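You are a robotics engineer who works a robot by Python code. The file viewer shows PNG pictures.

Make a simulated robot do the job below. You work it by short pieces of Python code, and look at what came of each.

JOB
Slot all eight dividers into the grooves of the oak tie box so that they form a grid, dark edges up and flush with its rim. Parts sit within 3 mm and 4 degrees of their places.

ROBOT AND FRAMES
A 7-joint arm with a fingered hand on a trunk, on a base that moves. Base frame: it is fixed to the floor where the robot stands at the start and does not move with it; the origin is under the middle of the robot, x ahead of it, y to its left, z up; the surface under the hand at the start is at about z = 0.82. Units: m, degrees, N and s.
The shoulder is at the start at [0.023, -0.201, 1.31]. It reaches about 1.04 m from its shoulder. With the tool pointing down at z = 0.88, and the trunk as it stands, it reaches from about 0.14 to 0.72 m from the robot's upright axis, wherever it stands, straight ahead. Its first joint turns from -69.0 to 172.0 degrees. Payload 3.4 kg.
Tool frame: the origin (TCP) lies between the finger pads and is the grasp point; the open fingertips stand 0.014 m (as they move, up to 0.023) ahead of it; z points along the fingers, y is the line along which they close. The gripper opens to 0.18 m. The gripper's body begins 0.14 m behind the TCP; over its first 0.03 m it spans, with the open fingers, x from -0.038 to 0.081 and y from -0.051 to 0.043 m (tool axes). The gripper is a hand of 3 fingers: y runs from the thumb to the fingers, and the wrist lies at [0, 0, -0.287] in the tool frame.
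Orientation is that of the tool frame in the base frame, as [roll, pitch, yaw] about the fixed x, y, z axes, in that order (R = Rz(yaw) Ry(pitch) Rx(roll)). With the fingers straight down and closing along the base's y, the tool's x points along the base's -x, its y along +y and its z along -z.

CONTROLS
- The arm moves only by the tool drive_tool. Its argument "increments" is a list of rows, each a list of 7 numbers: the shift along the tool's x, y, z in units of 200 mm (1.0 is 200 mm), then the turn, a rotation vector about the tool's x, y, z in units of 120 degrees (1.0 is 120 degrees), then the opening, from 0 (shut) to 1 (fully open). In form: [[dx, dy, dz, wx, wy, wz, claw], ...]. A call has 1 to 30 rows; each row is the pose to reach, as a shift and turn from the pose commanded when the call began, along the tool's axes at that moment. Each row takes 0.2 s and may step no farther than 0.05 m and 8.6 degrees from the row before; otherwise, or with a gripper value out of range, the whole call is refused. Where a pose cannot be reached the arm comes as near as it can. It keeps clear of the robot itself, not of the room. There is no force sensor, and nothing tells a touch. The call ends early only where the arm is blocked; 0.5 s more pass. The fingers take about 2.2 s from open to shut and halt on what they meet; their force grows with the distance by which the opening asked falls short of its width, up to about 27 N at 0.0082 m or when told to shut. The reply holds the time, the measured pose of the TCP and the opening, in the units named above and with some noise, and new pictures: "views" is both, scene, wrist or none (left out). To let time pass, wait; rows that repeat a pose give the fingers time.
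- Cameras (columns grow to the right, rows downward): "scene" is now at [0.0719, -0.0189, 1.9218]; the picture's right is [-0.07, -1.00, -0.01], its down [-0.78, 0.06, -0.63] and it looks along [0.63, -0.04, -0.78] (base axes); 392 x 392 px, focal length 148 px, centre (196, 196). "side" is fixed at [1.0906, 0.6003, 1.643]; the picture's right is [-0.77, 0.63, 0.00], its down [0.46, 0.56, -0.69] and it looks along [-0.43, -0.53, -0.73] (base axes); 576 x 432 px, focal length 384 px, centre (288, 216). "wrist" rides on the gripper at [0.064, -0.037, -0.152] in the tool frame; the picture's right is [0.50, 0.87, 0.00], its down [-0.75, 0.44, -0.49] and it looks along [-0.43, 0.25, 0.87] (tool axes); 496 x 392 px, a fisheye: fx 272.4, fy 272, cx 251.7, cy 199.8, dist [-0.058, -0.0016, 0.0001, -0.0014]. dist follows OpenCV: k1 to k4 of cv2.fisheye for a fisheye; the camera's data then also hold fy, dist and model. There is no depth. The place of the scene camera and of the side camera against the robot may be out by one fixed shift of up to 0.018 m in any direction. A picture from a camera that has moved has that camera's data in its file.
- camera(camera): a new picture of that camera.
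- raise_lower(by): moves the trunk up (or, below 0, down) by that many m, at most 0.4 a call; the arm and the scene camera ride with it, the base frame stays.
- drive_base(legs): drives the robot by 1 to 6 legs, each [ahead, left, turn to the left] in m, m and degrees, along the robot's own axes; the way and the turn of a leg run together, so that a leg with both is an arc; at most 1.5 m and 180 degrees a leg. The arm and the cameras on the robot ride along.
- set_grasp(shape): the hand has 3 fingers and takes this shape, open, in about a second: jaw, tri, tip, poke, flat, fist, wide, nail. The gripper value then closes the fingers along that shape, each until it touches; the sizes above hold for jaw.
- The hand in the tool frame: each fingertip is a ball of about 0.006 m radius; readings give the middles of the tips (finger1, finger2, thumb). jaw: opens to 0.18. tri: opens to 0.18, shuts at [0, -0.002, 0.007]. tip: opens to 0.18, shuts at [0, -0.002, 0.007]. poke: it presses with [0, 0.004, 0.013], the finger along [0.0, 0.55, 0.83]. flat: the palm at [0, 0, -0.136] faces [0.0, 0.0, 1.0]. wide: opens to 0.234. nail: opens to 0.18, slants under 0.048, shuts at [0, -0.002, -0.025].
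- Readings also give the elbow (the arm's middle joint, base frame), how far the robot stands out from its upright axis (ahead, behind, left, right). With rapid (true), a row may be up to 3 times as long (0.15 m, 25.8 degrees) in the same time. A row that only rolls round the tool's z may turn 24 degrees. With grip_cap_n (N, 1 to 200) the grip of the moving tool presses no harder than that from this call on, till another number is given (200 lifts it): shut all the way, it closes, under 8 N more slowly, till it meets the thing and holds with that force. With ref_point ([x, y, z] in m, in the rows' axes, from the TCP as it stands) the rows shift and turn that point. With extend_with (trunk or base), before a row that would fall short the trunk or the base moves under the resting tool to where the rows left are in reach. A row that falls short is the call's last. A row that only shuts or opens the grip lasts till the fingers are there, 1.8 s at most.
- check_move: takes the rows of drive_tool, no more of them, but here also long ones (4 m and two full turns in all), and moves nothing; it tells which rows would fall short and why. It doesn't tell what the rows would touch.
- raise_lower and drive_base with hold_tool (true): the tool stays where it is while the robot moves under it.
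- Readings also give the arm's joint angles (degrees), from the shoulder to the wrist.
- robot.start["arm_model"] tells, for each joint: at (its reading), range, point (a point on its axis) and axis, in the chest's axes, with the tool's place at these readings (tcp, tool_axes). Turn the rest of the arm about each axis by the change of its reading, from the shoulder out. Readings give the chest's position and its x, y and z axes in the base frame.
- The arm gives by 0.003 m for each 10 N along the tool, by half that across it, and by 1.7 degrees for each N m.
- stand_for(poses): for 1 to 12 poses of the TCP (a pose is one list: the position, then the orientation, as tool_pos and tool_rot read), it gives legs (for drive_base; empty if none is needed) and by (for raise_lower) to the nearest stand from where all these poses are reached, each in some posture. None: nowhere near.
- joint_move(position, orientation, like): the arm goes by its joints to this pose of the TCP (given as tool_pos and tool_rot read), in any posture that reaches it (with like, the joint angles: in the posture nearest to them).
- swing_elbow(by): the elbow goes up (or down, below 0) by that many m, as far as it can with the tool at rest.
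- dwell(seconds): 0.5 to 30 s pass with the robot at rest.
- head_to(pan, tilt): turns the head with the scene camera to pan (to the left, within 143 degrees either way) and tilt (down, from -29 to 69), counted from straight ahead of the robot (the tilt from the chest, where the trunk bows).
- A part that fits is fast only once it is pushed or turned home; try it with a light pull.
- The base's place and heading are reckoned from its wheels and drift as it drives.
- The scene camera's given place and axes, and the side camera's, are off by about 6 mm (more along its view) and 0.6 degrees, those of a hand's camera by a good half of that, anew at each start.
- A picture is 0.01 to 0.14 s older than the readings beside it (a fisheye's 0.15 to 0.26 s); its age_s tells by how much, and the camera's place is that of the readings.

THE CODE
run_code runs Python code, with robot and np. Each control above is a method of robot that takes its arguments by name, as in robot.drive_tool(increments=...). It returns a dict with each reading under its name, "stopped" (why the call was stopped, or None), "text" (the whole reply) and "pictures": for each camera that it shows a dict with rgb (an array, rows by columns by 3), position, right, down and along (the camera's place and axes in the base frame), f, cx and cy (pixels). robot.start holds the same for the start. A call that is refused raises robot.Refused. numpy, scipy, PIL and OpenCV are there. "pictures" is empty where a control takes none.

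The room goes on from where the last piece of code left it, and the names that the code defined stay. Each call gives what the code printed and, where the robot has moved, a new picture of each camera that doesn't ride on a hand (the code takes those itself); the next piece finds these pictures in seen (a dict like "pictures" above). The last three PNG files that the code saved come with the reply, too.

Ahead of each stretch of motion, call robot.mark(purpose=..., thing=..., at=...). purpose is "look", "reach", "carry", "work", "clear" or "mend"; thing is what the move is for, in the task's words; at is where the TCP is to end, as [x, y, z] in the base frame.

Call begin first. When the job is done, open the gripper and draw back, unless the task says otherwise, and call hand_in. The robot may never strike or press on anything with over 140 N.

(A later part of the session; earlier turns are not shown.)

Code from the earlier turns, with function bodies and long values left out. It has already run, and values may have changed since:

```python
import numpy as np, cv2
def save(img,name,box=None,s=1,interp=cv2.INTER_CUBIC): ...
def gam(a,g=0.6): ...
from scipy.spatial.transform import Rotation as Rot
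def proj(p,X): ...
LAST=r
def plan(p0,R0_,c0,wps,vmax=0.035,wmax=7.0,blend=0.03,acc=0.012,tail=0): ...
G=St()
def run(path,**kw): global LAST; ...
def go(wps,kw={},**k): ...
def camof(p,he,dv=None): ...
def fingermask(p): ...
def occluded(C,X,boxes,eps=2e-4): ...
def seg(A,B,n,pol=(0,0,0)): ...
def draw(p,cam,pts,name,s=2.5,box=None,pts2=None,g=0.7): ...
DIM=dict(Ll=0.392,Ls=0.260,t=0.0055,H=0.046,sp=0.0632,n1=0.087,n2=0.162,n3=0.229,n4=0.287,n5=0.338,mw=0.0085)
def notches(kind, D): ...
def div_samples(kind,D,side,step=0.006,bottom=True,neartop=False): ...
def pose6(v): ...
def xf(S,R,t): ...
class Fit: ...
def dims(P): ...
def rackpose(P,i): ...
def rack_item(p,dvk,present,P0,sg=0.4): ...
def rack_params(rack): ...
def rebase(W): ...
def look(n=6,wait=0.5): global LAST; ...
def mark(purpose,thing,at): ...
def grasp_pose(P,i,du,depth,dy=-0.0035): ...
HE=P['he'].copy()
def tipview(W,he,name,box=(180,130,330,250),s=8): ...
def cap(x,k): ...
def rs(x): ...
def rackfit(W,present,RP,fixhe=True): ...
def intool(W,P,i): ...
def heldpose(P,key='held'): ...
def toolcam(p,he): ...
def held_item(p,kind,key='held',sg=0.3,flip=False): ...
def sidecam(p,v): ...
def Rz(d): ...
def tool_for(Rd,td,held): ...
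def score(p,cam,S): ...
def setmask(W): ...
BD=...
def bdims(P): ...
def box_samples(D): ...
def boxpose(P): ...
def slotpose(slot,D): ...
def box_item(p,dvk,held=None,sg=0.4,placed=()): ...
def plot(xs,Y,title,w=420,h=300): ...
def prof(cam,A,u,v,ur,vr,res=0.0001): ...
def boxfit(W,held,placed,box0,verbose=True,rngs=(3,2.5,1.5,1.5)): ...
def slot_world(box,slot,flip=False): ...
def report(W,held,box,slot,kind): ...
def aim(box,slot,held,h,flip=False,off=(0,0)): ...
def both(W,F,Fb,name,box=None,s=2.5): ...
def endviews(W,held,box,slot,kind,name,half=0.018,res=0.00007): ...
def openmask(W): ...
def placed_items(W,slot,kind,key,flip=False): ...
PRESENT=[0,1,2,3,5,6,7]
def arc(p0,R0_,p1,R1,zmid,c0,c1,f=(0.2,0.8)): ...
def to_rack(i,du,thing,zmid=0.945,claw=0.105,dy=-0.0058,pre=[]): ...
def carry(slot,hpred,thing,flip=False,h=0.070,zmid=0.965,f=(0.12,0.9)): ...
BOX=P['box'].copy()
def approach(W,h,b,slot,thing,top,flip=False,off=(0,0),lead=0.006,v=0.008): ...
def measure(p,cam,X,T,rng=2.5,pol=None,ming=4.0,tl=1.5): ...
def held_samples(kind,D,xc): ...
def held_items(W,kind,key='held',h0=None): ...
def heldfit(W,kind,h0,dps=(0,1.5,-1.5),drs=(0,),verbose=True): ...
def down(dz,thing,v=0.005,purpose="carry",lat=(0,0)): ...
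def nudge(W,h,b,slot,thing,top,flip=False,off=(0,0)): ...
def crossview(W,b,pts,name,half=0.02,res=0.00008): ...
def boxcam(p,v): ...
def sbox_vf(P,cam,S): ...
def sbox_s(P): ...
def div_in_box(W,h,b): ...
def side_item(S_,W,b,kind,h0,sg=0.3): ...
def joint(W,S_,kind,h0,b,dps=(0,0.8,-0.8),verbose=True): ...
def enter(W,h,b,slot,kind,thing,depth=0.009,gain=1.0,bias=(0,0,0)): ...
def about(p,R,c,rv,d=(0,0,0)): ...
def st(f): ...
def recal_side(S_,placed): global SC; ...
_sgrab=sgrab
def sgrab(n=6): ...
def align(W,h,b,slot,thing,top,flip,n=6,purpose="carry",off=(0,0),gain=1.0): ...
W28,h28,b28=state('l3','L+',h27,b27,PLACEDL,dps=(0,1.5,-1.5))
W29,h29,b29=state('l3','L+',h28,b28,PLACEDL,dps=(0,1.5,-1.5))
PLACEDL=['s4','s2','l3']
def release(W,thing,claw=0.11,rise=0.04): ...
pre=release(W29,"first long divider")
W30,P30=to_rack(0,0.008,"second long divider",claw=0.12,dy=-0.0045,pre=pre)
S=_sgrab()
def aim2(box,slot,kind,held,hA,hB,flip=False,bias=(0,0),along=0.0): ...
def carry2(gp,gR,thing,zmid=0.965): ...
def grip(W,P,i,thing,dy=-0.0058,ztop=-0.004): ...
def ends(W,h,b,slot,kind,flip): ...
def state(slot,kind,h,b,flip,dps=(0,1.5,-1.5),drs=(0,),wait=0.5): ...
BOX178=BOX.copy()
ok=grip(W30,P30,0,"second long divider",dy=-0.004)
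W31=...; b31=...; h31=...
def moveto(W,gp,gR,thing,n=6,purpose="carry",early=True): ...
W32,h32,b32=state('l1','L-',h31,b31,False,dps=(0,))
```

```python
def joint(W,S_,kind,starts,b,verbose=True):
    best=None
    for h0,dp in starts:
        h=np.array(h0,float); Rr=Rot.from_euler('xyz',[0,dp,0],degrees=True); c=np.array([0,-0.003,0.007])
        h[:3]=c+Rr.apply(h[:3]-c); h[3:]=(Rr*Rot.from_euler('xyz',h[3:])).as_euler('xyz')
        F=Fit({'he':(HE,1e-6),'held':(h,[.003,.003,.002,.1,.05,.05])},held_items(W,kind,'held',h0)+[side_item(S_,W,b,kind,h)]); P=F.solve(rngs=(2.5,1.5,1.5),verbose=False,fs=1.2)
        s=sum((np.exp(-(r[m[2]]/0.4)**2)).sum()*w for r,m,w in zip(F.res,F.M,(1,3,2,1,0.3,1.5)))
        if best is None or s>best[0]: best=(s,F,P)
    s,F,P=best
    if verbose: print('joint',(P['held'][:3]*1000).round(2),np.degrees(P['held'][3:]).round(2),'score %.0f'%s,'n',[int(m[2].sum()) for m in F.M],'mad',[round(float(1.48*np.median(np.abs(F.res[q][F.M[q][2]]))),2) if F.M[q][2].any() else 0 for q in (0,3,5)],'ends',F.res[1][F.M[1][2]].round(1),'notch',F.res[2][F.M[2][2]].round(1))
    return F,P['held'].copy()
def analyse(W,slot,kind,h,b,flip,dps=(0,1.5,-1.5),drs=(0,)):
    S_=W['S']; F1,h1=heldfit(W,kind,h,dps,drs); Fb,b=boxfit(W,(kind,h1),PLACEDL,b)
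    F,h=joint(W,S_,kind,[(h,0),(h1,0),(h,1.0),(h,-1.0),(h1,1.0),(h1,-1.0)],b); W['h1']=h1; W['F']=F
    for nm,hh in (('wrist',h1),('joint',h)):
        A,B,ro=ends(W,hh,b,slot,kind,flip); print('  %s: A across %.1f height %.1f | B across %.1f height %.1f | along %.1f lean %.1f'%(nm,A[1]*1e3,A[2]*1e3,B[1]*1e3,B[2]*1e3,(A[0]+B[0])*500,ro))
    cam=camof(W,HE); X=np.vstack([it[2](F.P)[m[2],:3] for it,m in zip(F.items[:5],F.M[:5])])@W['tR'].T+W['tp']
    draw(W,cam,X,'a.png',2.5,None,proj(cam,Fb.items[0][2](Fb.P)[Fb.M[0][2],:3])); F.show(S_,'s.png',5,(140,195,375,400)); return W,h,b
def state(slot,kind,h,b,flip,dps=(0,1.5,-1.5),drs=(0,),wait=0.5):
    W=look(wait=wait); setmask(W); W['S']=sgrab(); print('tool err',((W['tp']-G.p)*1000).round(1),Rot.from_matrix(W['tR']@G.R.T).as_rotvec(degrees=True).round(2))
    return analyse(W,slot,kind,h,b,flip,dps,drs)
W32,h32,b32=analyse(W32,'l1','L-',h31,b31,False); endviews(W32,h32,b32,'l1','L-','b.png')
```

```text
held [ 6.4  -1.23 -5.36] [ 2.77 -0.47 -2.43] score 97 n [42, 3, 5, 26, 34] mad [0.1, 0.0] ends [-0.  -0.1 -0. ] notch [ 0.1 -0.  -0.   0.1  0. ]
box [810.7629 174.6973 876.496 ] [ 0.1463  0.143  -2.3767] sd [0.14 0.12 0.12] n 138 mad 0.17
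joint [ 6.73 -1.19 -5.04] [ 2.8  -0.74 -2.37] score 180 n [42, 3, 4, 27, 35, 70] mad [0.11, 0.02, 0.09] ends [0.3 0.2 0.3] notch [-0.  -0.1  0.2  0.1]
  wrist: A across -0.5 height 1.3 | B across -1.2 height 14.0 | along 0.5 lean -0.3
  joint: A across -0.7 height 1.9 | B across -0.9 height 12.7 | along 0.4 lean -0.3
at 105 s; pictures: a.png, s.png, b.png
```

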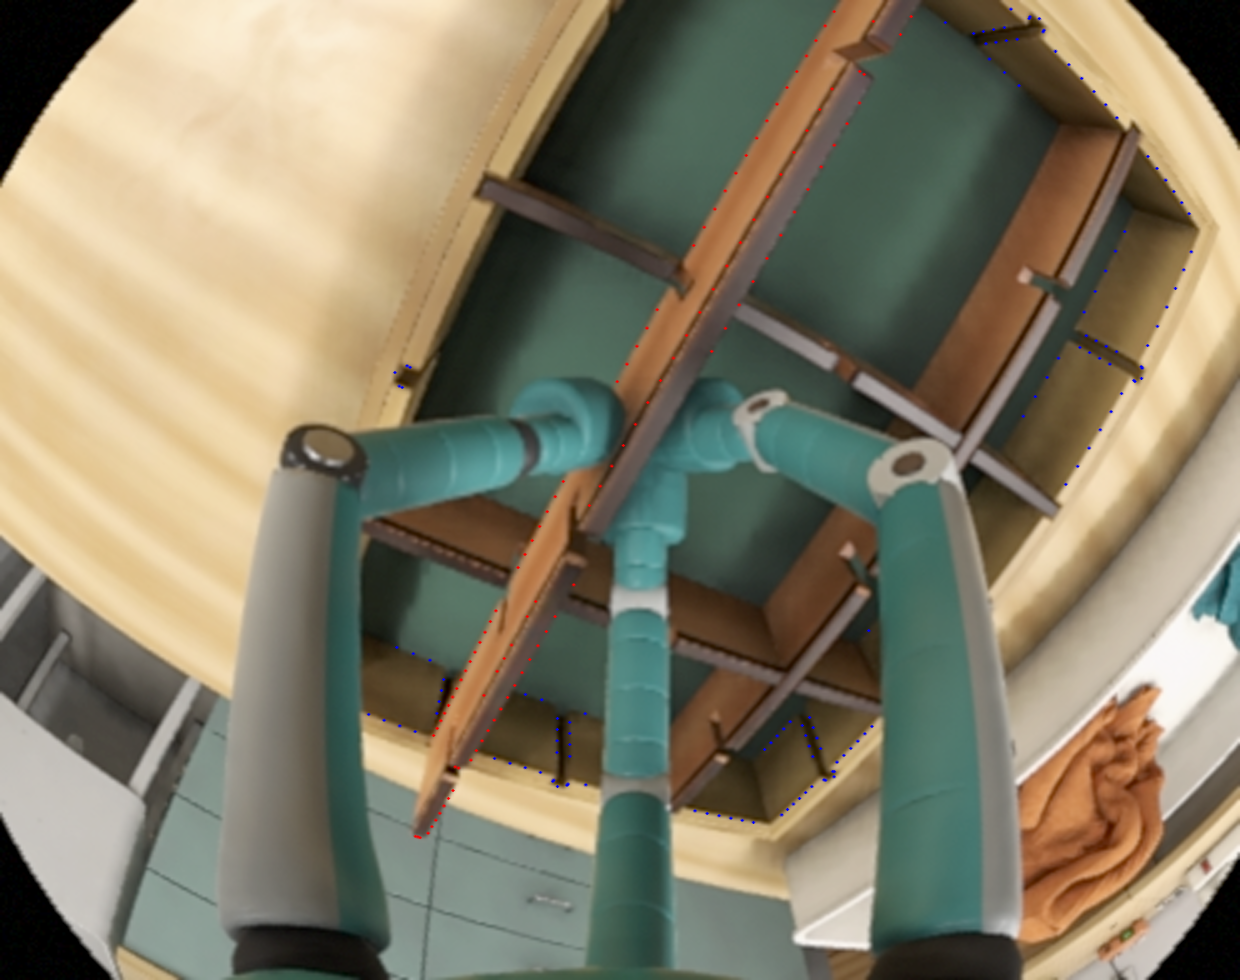

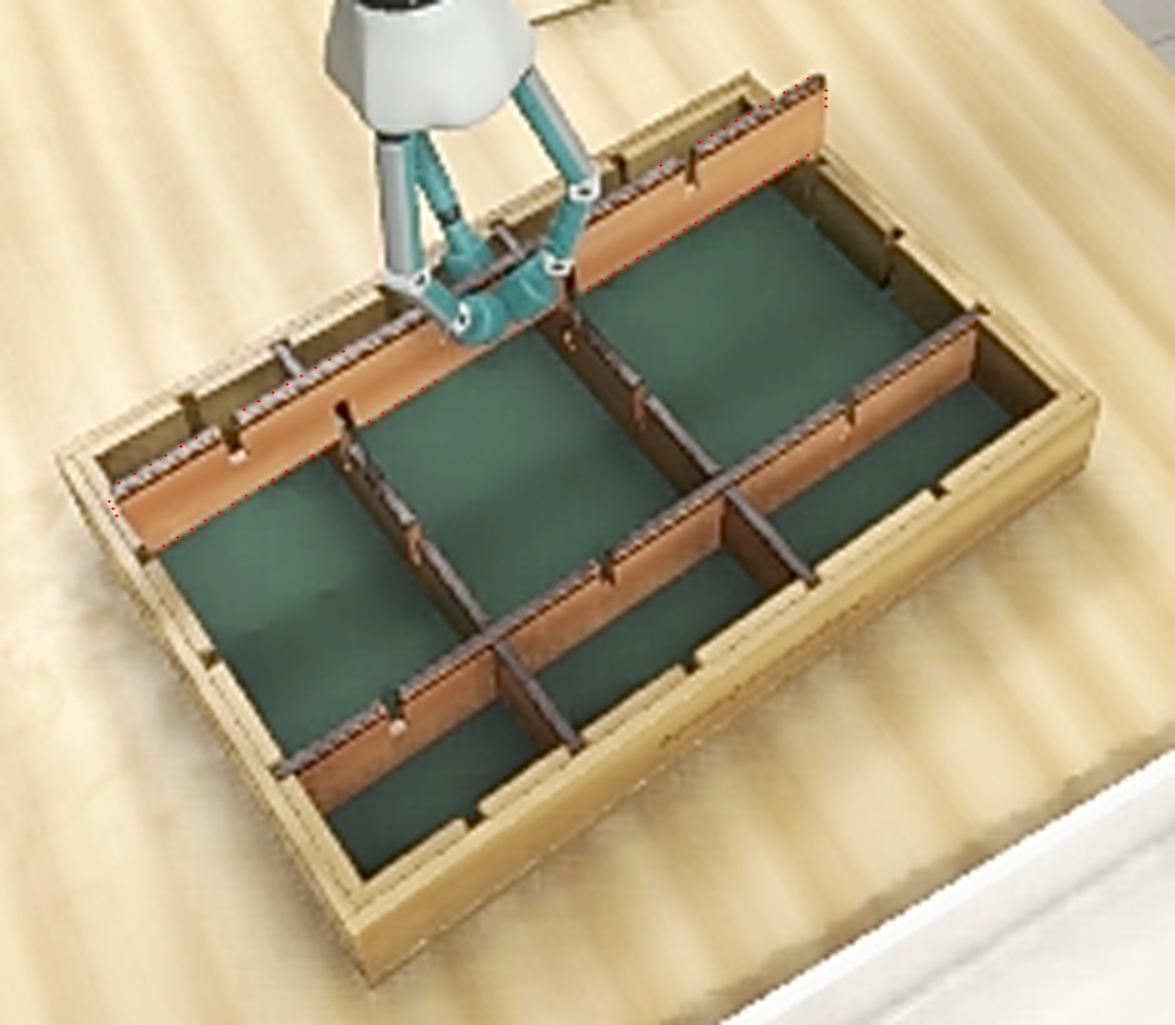

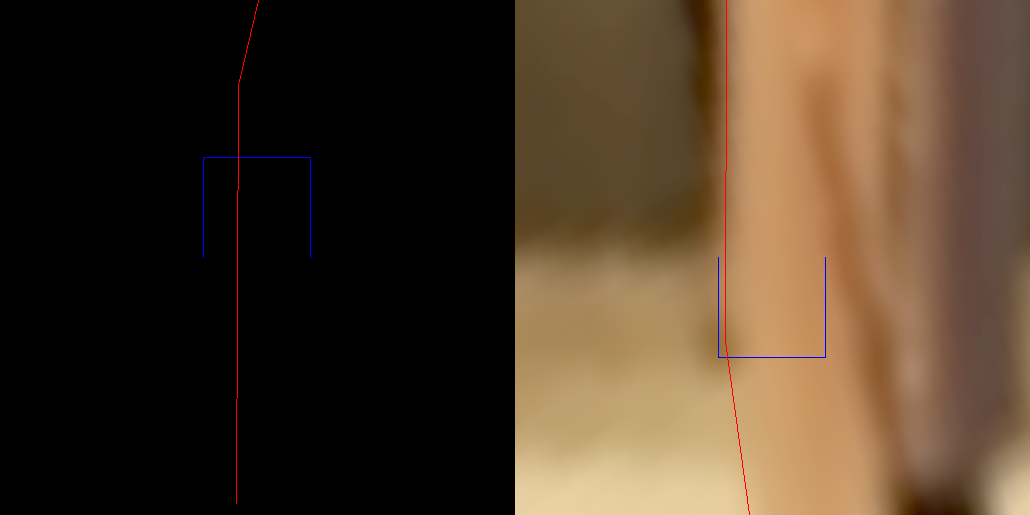

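```python
def ease(W,gp,gR,thing,n=6,purpose="carry"):
    """planar part first (two rows), then the descent"""
    dR=Rot.from_matrix(gR@W['tR'].T).as_rotvec(); d=gp-W['tp']; print('delta',(d*1000).round(1),np.degrees(dR).round(2))
    fz=np.r_[0.02,0.08,0.08+0.92*np.sin(np.pi/2*np.arange(1,n-1)/(n-2))**1.5]; fl=np.r_[0.5,np.ones(n-1)]
    path=[(G.p+d*[g,g,f],Rot.from_rotvec(dR*[f,f,g]).as_matrix()@G.R,G.claw) for f,g in zip(fz,fl)]; mark(purpose,thing,path[-1][0]); return run(path)
ease(W32,*aim2(b32,'l1','L-',h32,-0.006,0.0045,bias=(-0.0002,0.0002),along=0.0002),"second long divider into the right long grooves")
W33,h33,b33=state('l1','L-',h32,b32,False,dps=(0,))
```

```text
delta [-0.2  1.  -8.1] [-0.31 -0.03 -0.08]
t 106.4 pos [0.8185, 0.1126, 0.9209] rot [177.2, -2.4, 175.3] gap 0.0061 stopped None 
  q [61.5, 46.8, -59.3, 81.8, -107.1, 95.4, 128.8] tips [[0.0051, 0.0039, 0.006], [-0.0021, 0.0038, 0.0058], [-0.0002, -0.0083, 0.0055]] trunk [-0.416, 0.127]
side: box moved [-0.01  0.02] 0.01 n 157
tool err [ 0.3  0.7 -0.7] [-0.23 -0.01  0.39]
held [  2.27  -2.75 -13.41] [ 2.08  2.43 -2.9 ] score 89 n [41, 3, 6, 31, 28] mad [0.16, 0.36] ends [0.2 0.1 0.2] notch [ 0.1  0.  -0.1 -0.1 -0.6 -0.6]
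box [811.5552 175.256  876.0236] [ 0.209   0.0043 -2.3168] sd [0.13 0.1  0.12] n 146 mad 0.19
joint [ 6.65 -1.18 -5.01] [ 2.79 -0.73 -2.39] score 187 n [42, 3, 4, 30, 35, 70] mad [0.12, 0.02, 0.07] ends [0.2 0.2 0.3] notch [ 0.1 -0.   0.1 -0.3]
  wrist: A across 0.6 height -8.1 | B across -3.9 height 24.2 | along 2.5 lean -0.6
  joint: A across -0.1 height -5.7 | B across -0.1 height 5.3 | along 0.6 lean 0.1
at 107 s; pictures: scene, side, a.png, s.png
```

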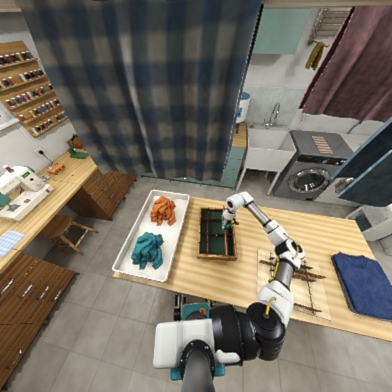

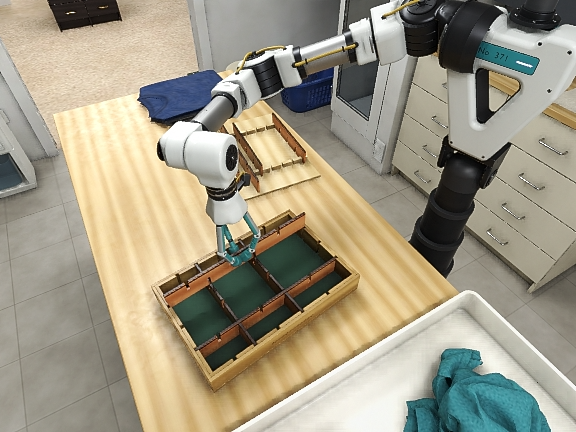

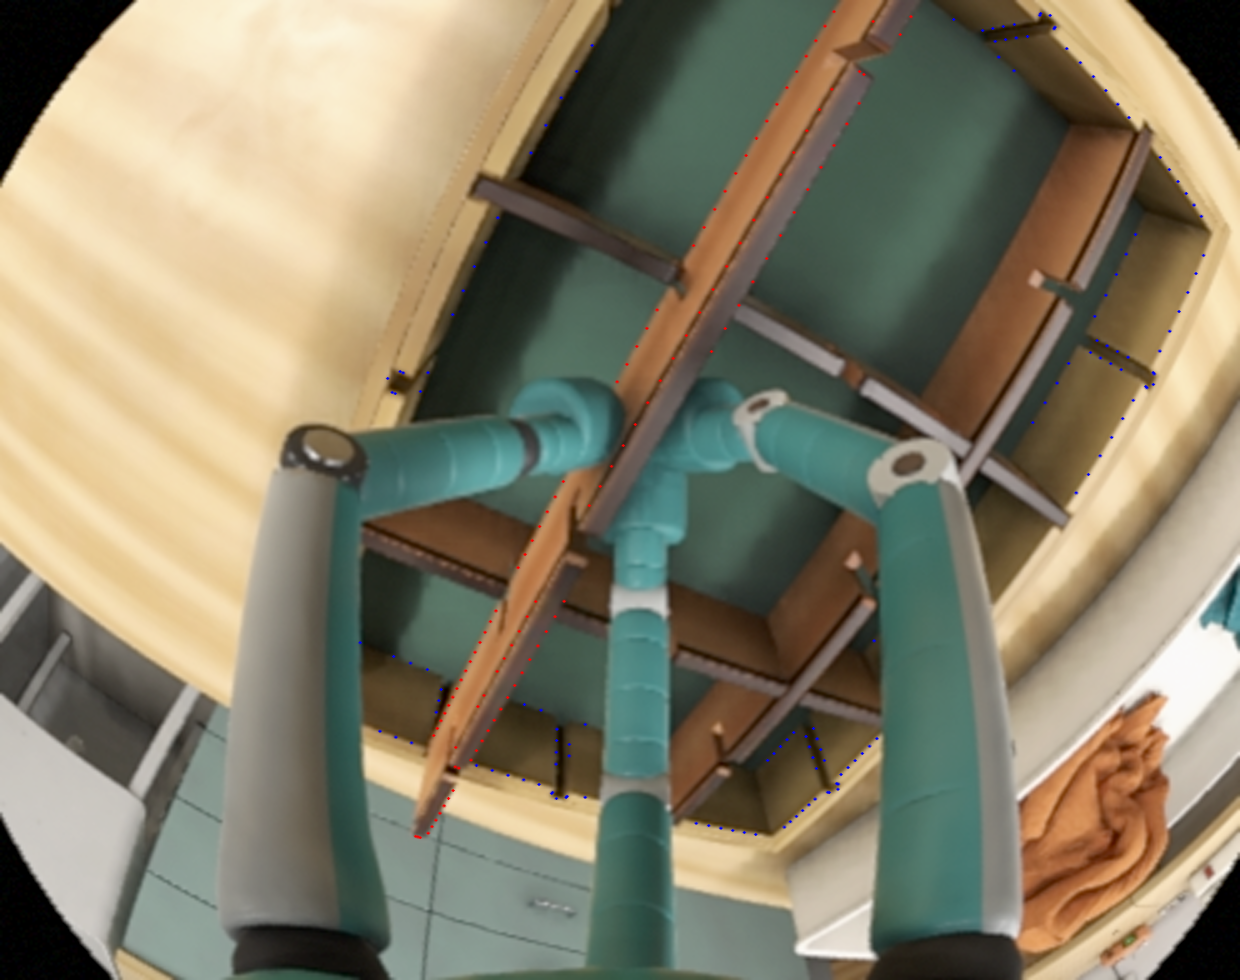

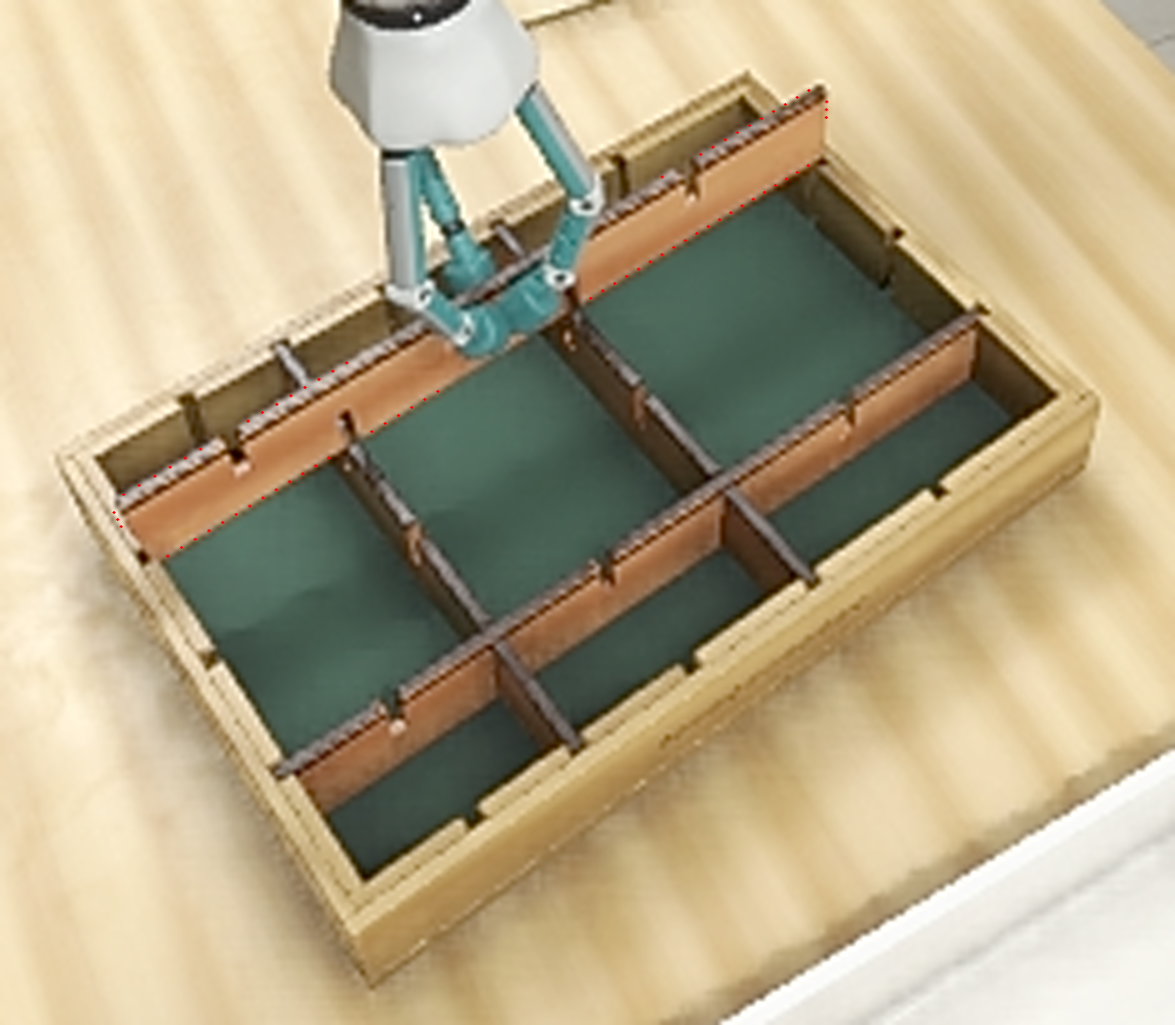

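```python
down(0.011,"second long divider into the right long grooves",v=0.003)
W34,h34,b34=state('l1','L-',h33,b33,False,dps=(0,))
```

```text
t 108.2 pos [0.8172, 0.1133, 0.9083] rot [177.2, -2.5, 175.2] gap 0.0062 stopped None 
  q [60.7, 46.5, -59.6, 81.2, -107.6, 94.3, 128.4] tips [[0.0051, 0.0039, 0.006], [-0.0021, 0.0038, 0.0058], [-0.0002, -0.0083, 0.0055]] trunk [-0.416, 0.127]
side: box moved [-0.    0.01] -0.01 n 158
tool err [ 1.6  0.8 -0.7] [-0.21  0.05  0.38]
held [  3.56  -2.31 -11.18] [ 2.29  1.24 -2.8 ] score 92 n [40, 3, 6, 31, 31] mad [0.15, 0.17] ends [0.2 0.1 0.1] notch [ 0.1  0.  -0.1 -0.  -0.9 -0.8]
box [812.4204 175.2826 877.0367] [ 0.2615  0.0122 -2.3481] sd [0.14 0.1  0.11] n 147 mad 0.22
joint [ 6.7  -1.19 -5.15] [ 2.78 -0.88 -2.46] score 176 n [41, 3, 4, 31, 34, 66] mad [0.1, 0.02, 0.06] ends [-0.2 -0.2 -0.3] notch [ 0.  -0.1  0.5  0.3]
  wrist: A across 0.6 height -18.4 | B across -3.0 height 6.2 | along 2.6 lean -0.3
  joint: A across 0.2 height -17.1 | B across -0.4 height -6.9 | along 1.1 lean 0.1
at 109 s; pictures: scene, side, a.png, s.png
```

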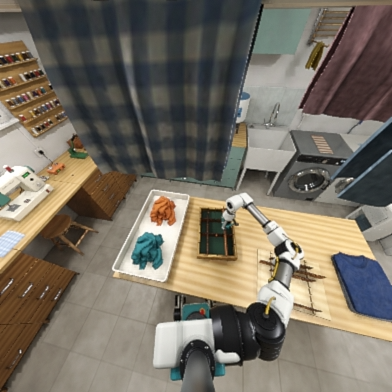

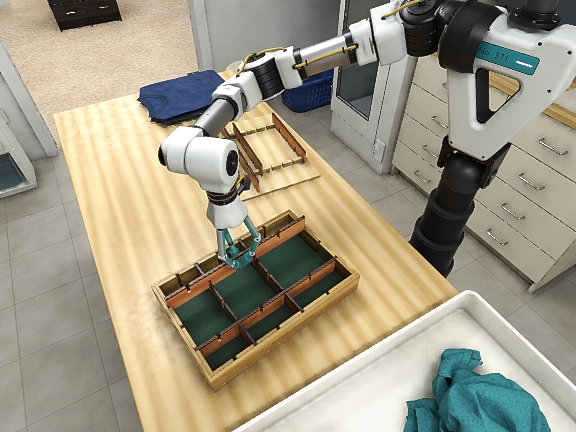

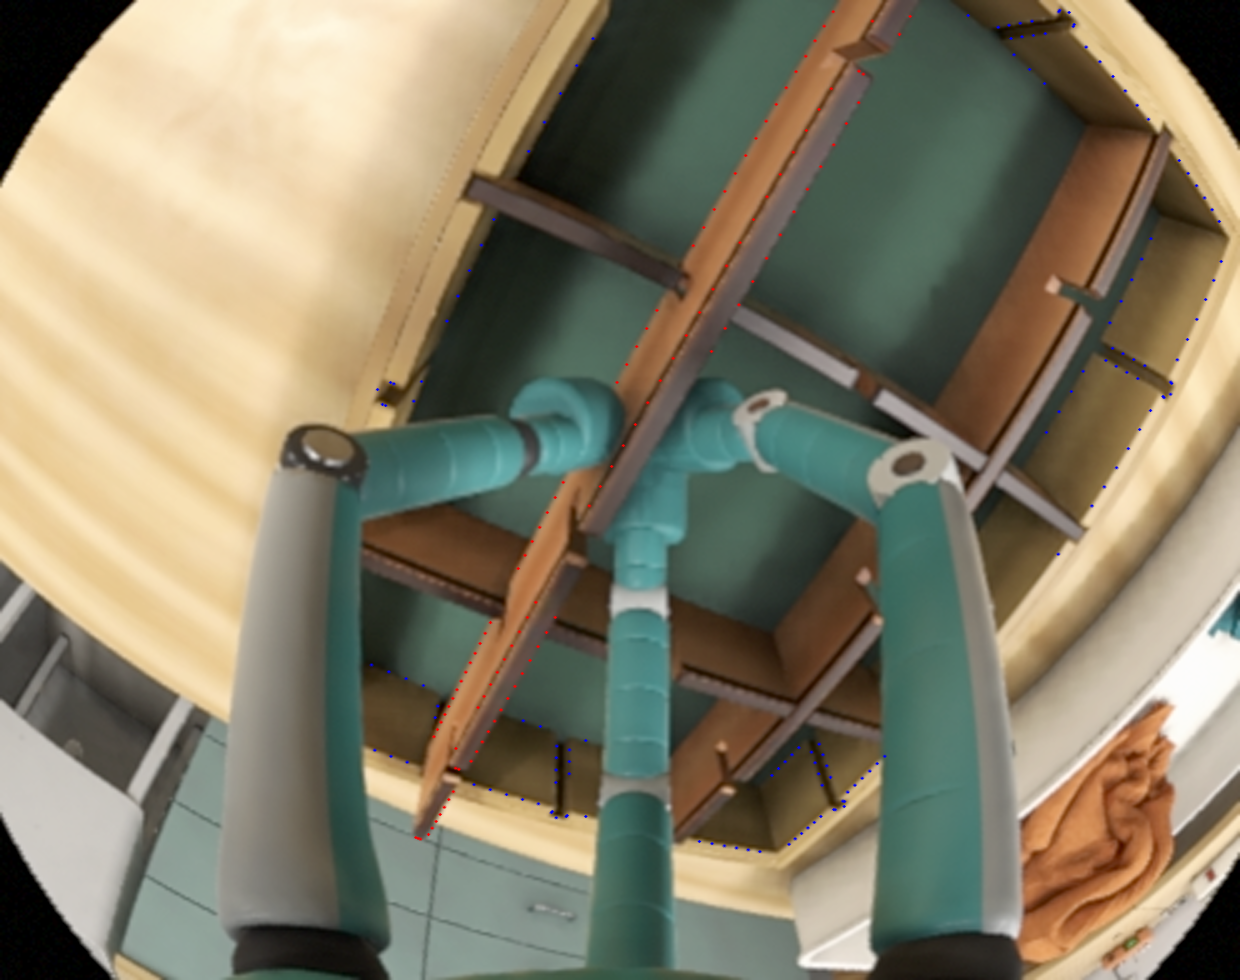

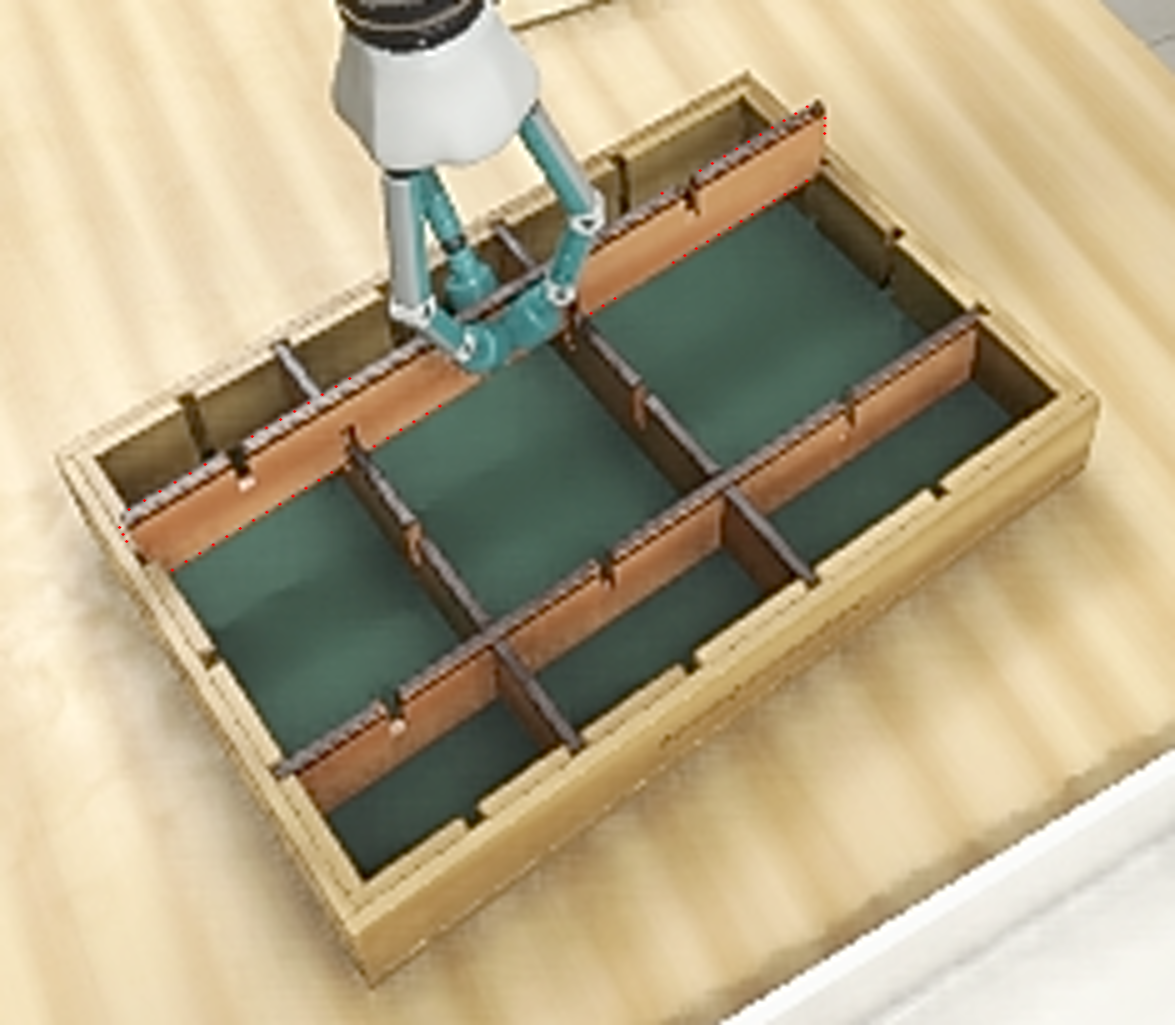

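```python
moveto(W34,*aim2(b34,'l1','L-',h34,-0.0205,-0.0205,bias=(0.0001,-0.0002)),"second long divider into the right long grooves",n=6,early=False)
W35,h35,b35=state('l1','L-',h34,b34,False,dps=(0,))
crossview(W35,b35,[(BD['g2'],-BD['gs']),(BD['g4'],-BD['gs'])],'c.png',half=0.016)
```

```text
delta [-2.2  0.1 -8.3] [ 0.08 -1.5  -0.05]
t 110.2 pos [0.815, 0.112, 0.9022] rot [176.9, -1.0, 175.2] gap 0.0061 stopped None 
  q [59.4, 47.7, -59.5, 83.4, -108.3, 92.4, 129.4] tips [[0.0051, 0.0039, 0.006], [-0.0021, 0.0038, 0.0058], [-0.0002, -0.0083, 0.0055]] trunk [-0.416, 0.127]
side: box moved [0.02 0.01] 0.02 n 159
tool err [-0.2  0.1  1.1] [-0.04  0.06  0.24]
held [ 6.77 -1.19 -4.77] [ 2.69 -0.75 -2.59] score 97 n [40, 3, 4, 31, 35] mad [0.1, 0.02] ends [-0.1 -0.   0.1] notch [ 0.  -0.   0.1 -0.1]
box [811.5358 174.7167 877.0637] [ 0.4051  0.1178 -2.3337] sd [0.14 0.1  0.11] n 141 mad 0.18
joint [ 7.3  -1.28 -5.15] [ 2.69 -0.77 -2.58] score 176 n [40, 3, 4, 31, 37, 66] mad [0.11, 0.02, 0.08] ends [-0.   0.1  0.2] notch [-0.9 -1.   0.1 -0. ]
  wrist: A across 0.1 height -19.1 | B across -0.1 height -18.9 | along -1.1 lean -0.1
  joint: A across -0.0 height -18.7 | B across -0.1 height -18.6 | along -1.6 lean -0.1
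at 111 s; pictures: scene, side, a.png, s.png, c.png
```

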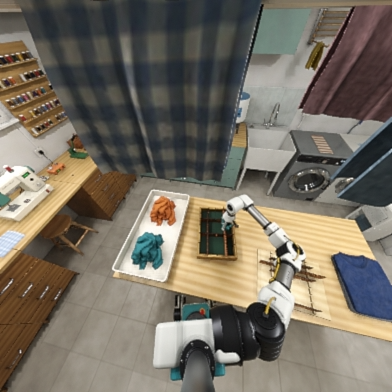

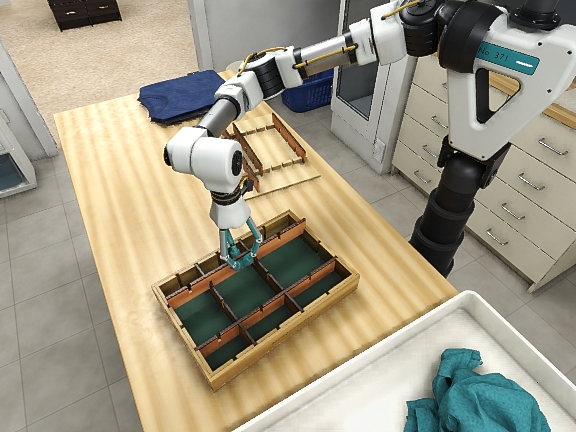

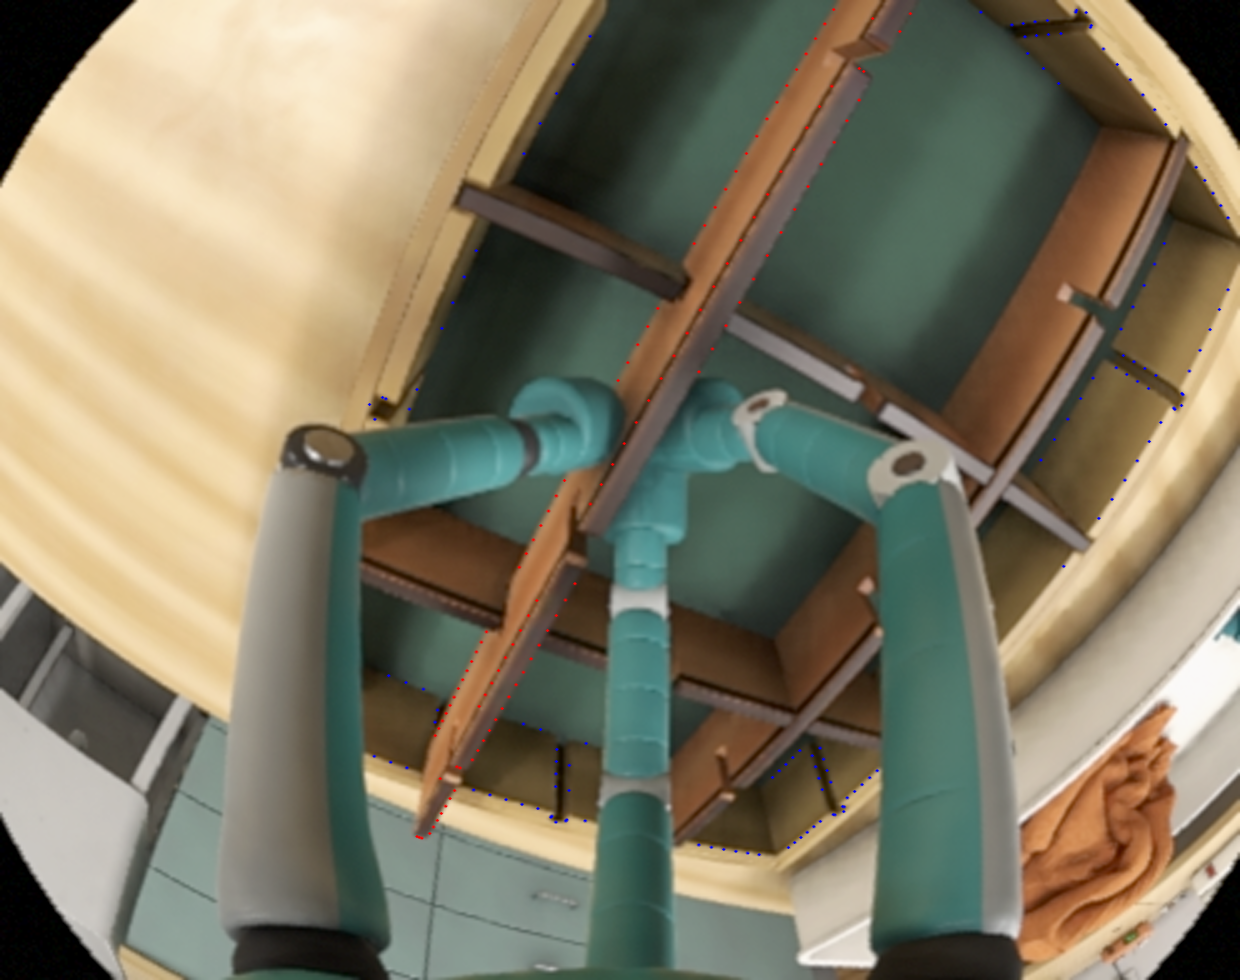

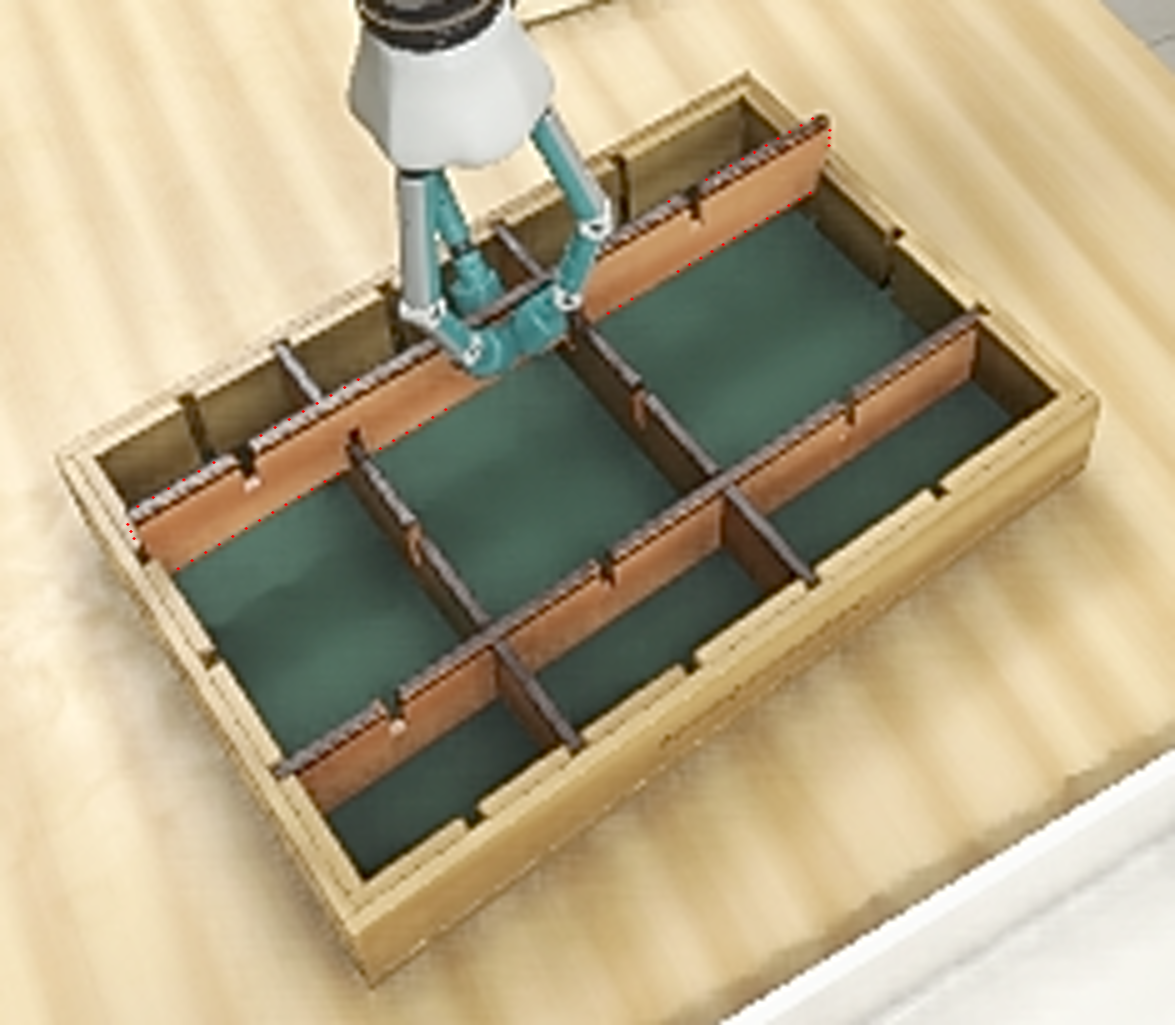

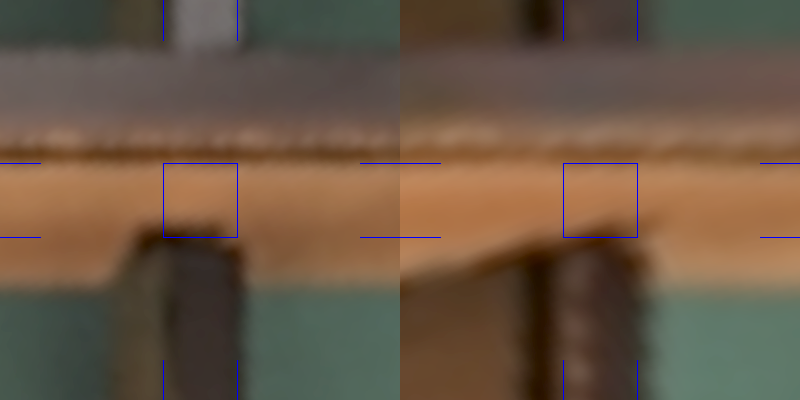

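```python
Rb,tb=boxpose({'box':b35}); d=Rb[:,0]*0.0018; p0=G.p.copy()
path=[(p0+d*f-[0,0,z],G.R,0.0) for f,z in ((.3,.0005),(.7,.0012),(1,.0025),(1,.0045),(1,.007),(1,.0095),(1,.0115),(1,.0125))]
mark("carry","second long divider into the right long grooves",path[-1][0]); run(path)
W36,h36,b36=state('l1','L-',h35,b35,False,dps=(0,1.5,-1.5))
crossview(W36,b36,[(BD['g2'],-BD['gs']),(BD['g4'],-BD['gs'])],'c.png',half=0.016)
```

```text
t 112.6 pos [0.8179, 0.1137, 0.8887] rot [176.9, -1.0, 175.2] gap 0.0061 stopped None 
  q [58.6, 47.2, -59.8, 82.3, -108.9, 91.1, 128.8] tips [[0.0051, 0.0039, 0.006], [-0.0021, 0.0038, 0.0058], [-0.0002, -0.0083, 0.0055]] trunk [-0.416, 0.127]
side: box moved [-0.   -0.03] 0.0 n 160
tool err [ 1.  -0.9 -0. ] [-0.03  0.06  0.14]
held [ 6.62 -1.28 -5.24] [ 2.62 -0.87 -2.66] score 99 n [38, 3, 4, 34, 37] mad [0.14, 0.0] ends [-0. -0.  0.] notch [-0.  0.  0. -0.]
box [812.9081 173.7256 877.4732] [ 0.3408  0.106  -2.4271] sd [0.16 0.11 0.12] n 131 mad 0.21
joint [ 6.79 -1.28 -5.17] [ 2.65 -1.   -2.61] score 170 n [38, 3, 4, 34, 36, 60] mad [0.14, 0.01, 0.1] ends [0.2 0.2 0.3] notch [-0.1 -0.1  0.1  0.1]
  wrist: A across 0.2 height -32.4 | B across -0.4 height -32.9 | along 1.0 lean -0.3
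  joint: A across -0.0 height -32.0 | B across -0.3 height -33.4 | along 1.0 lean -0.2
at 113 s; pictures: scene, side, a.png, s.png, c.png
```

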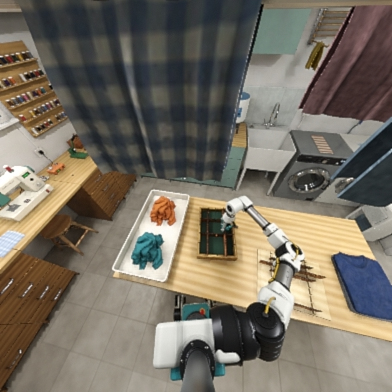

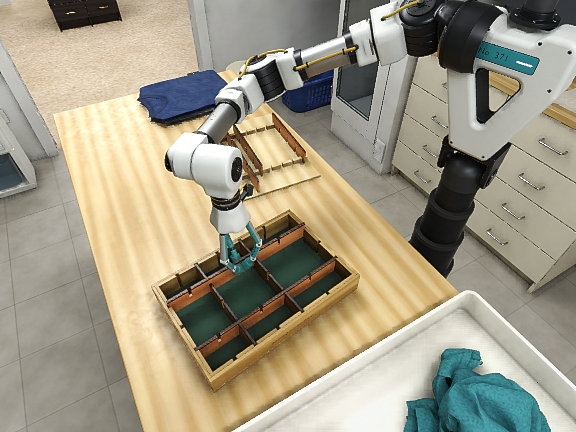

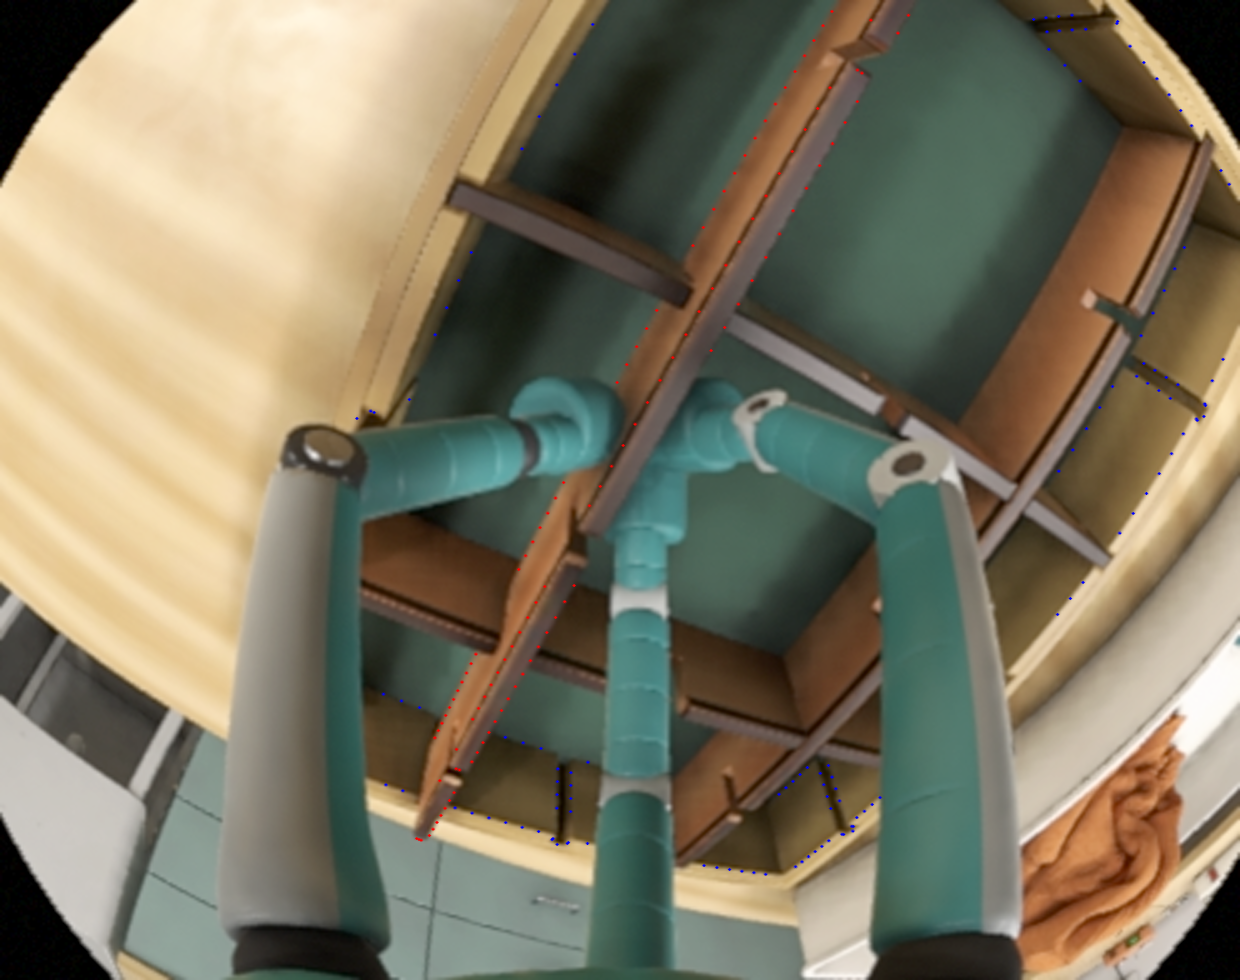

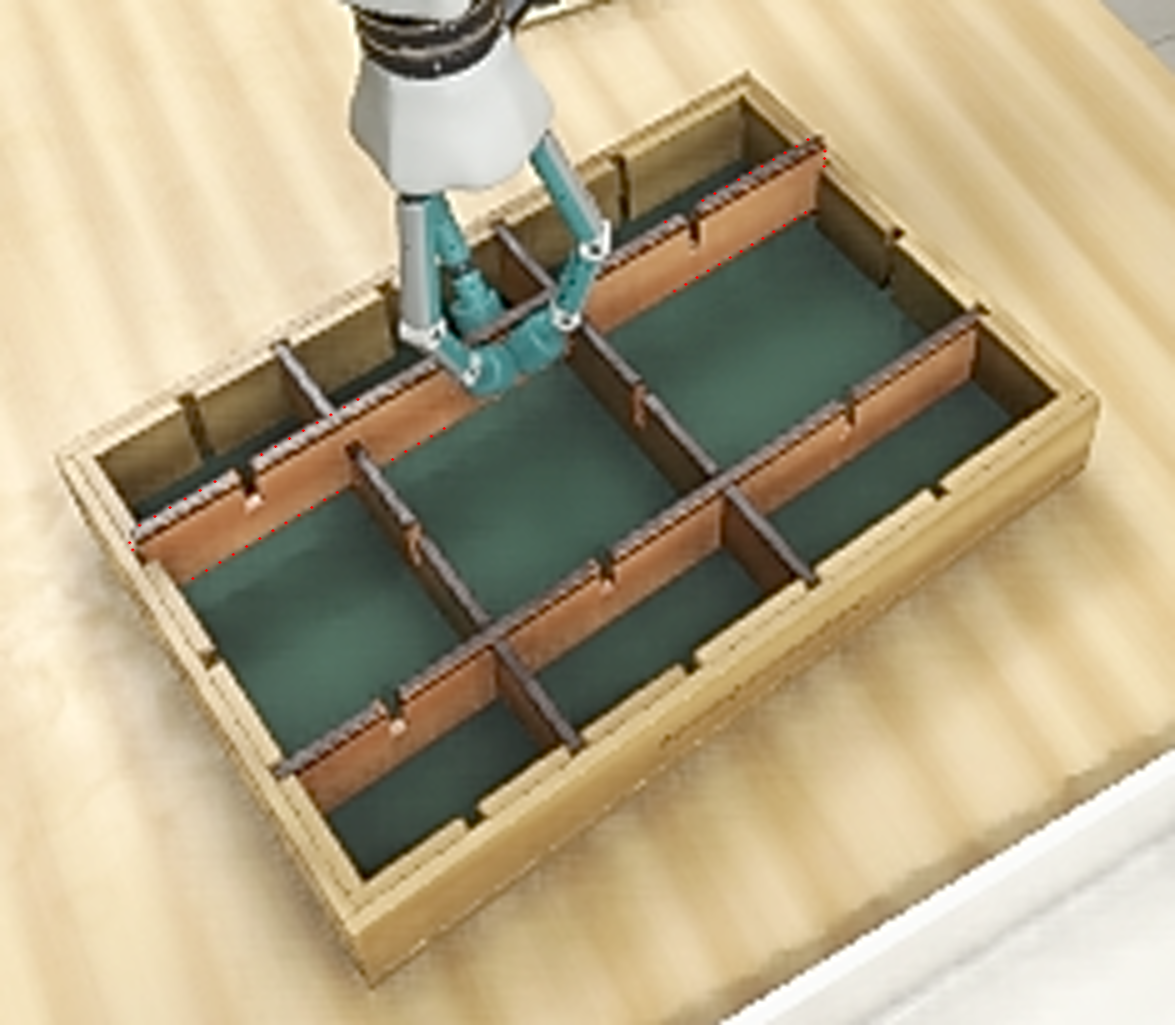

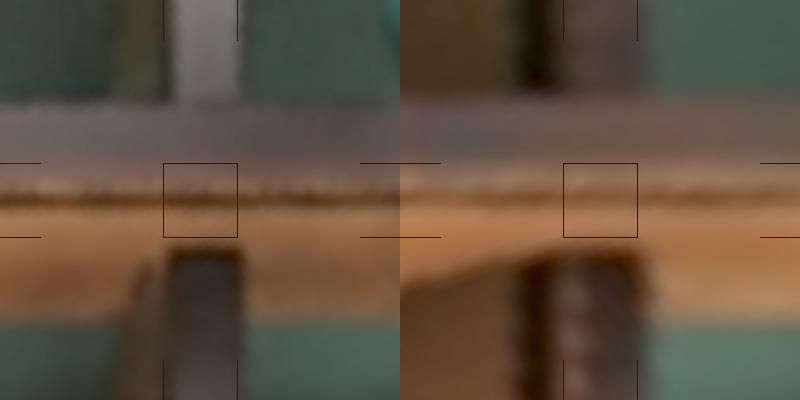

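```python
down(0.0168,"second long divider into the right long grooves",v=0.005)
W37,h37,b37=state('l1','L-',h36,b36,False,dps=(0,))
A,B,_=ends(W37,h37,b37,'l1','L-',False)
if max(A[2],B[2])<-0.047:
    PLACEDL=['s4','s2','l3','l1']
    pre=release(W37,"second long divider")
    W38,P38=to_rack(2,-0.008,"third long divider",claw=0.105,dy=-0.0058,pre=pre)
    S=_sgrab(); save(gam(S['rgb']),'b.png',(140,195,375,400),5)
```

```text
t 114.5 pos [0.8171, 0.113, 0.8725] rot [176.9, -1.0, 175.2] gap 0.0061 stopped None 
  q [57.4, 46.8, -60.2, 81.3, -109.7, 89.4, 128.3] tips [[0.0051, 0.0039, 0.006], [-0.0013, 0.0045, 0.006], [-0.0002, -0.0083, 0.0055]] trunk [-0.416, 0.127]
side: box moved [-0.02 -0.01] -0.0 n 159
tool err [-0.2  0.4 -0.9] [-0.13  0.    0.19]
held [ 7.4  -0.98 -4.23] [ 2.88 -1.32 -2.53] score 94 n [34, 3, 4, 35, 34] mad [0.14, 0.0] ends [-0.2 -0.1  0. ] notch [ 0.  -0.   0.1  0. ]
box [811.2877 175.2553 877.0611] [ 0.0732  0.0331 -2.4803] sd [0.23 0.12 0.18] n 96 mad 0.18
joint [ 6.72 -1.23 -5.64] [ 2.83 -0.83 -2.6 ] score 155 n [34, 3, 4, 36, 32, 55] mad [0.12, 0.01, 0.12] ends [-0.1  0.   0.1] notch [-0.1 -0.1  0.8  0.6]
  wrist: A across 0.1 height -49.5 | B across -0.2 height -52.9 | along 1.1 lean -0.2
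  joint: A across 0.1 height -49.7 | B across -0.8 height -49.9 | along 1.4 lean -0.2
t 116.4 pos [0.8171, 0.113, 0.872] rot [176.9, -1.0, 175.2] gap 0.0196 stopped None 
  q [57.3, 46.8, -60.2, 81.3, -109.7, 89.4, 128.3] tips [[0.0138, 0.0072, 0.0073], [-0.0142, 0.0077, 0.0073], [0.0001, -0.0159, 0.0073]] trunk [-0.416, 0.127]
t 120.6 pos [0.5424, -0.301, 0.9015] rot [-179.6, 0.0, -104.5] gap 0.0195 stopped None 
  q [43.9, 109.7, -78.7, 94.9, -76.6, 55.7, 2.2] tips [[0.0138, 0.0072, 0.0073], [-0.0142, 0.0077, 0.0073], [0.0001, -0.0159, 0.0073]] trunk [-0.416, 0.127]
n,mad px: [(141, 0.08)]
rack [ 0.497  -0.2791  0.8727  1.3178] [-0.0007  0.0002  0.    ]
divider in tool [-9.496  -6.68   27.5295] at x=0 [ 0.     -6.6892 27.5262] yaw 0.055895322967729914 lean -0.2985322618973023
at 121 s; pictures: scene, side, s.png, a.png, b.png
```

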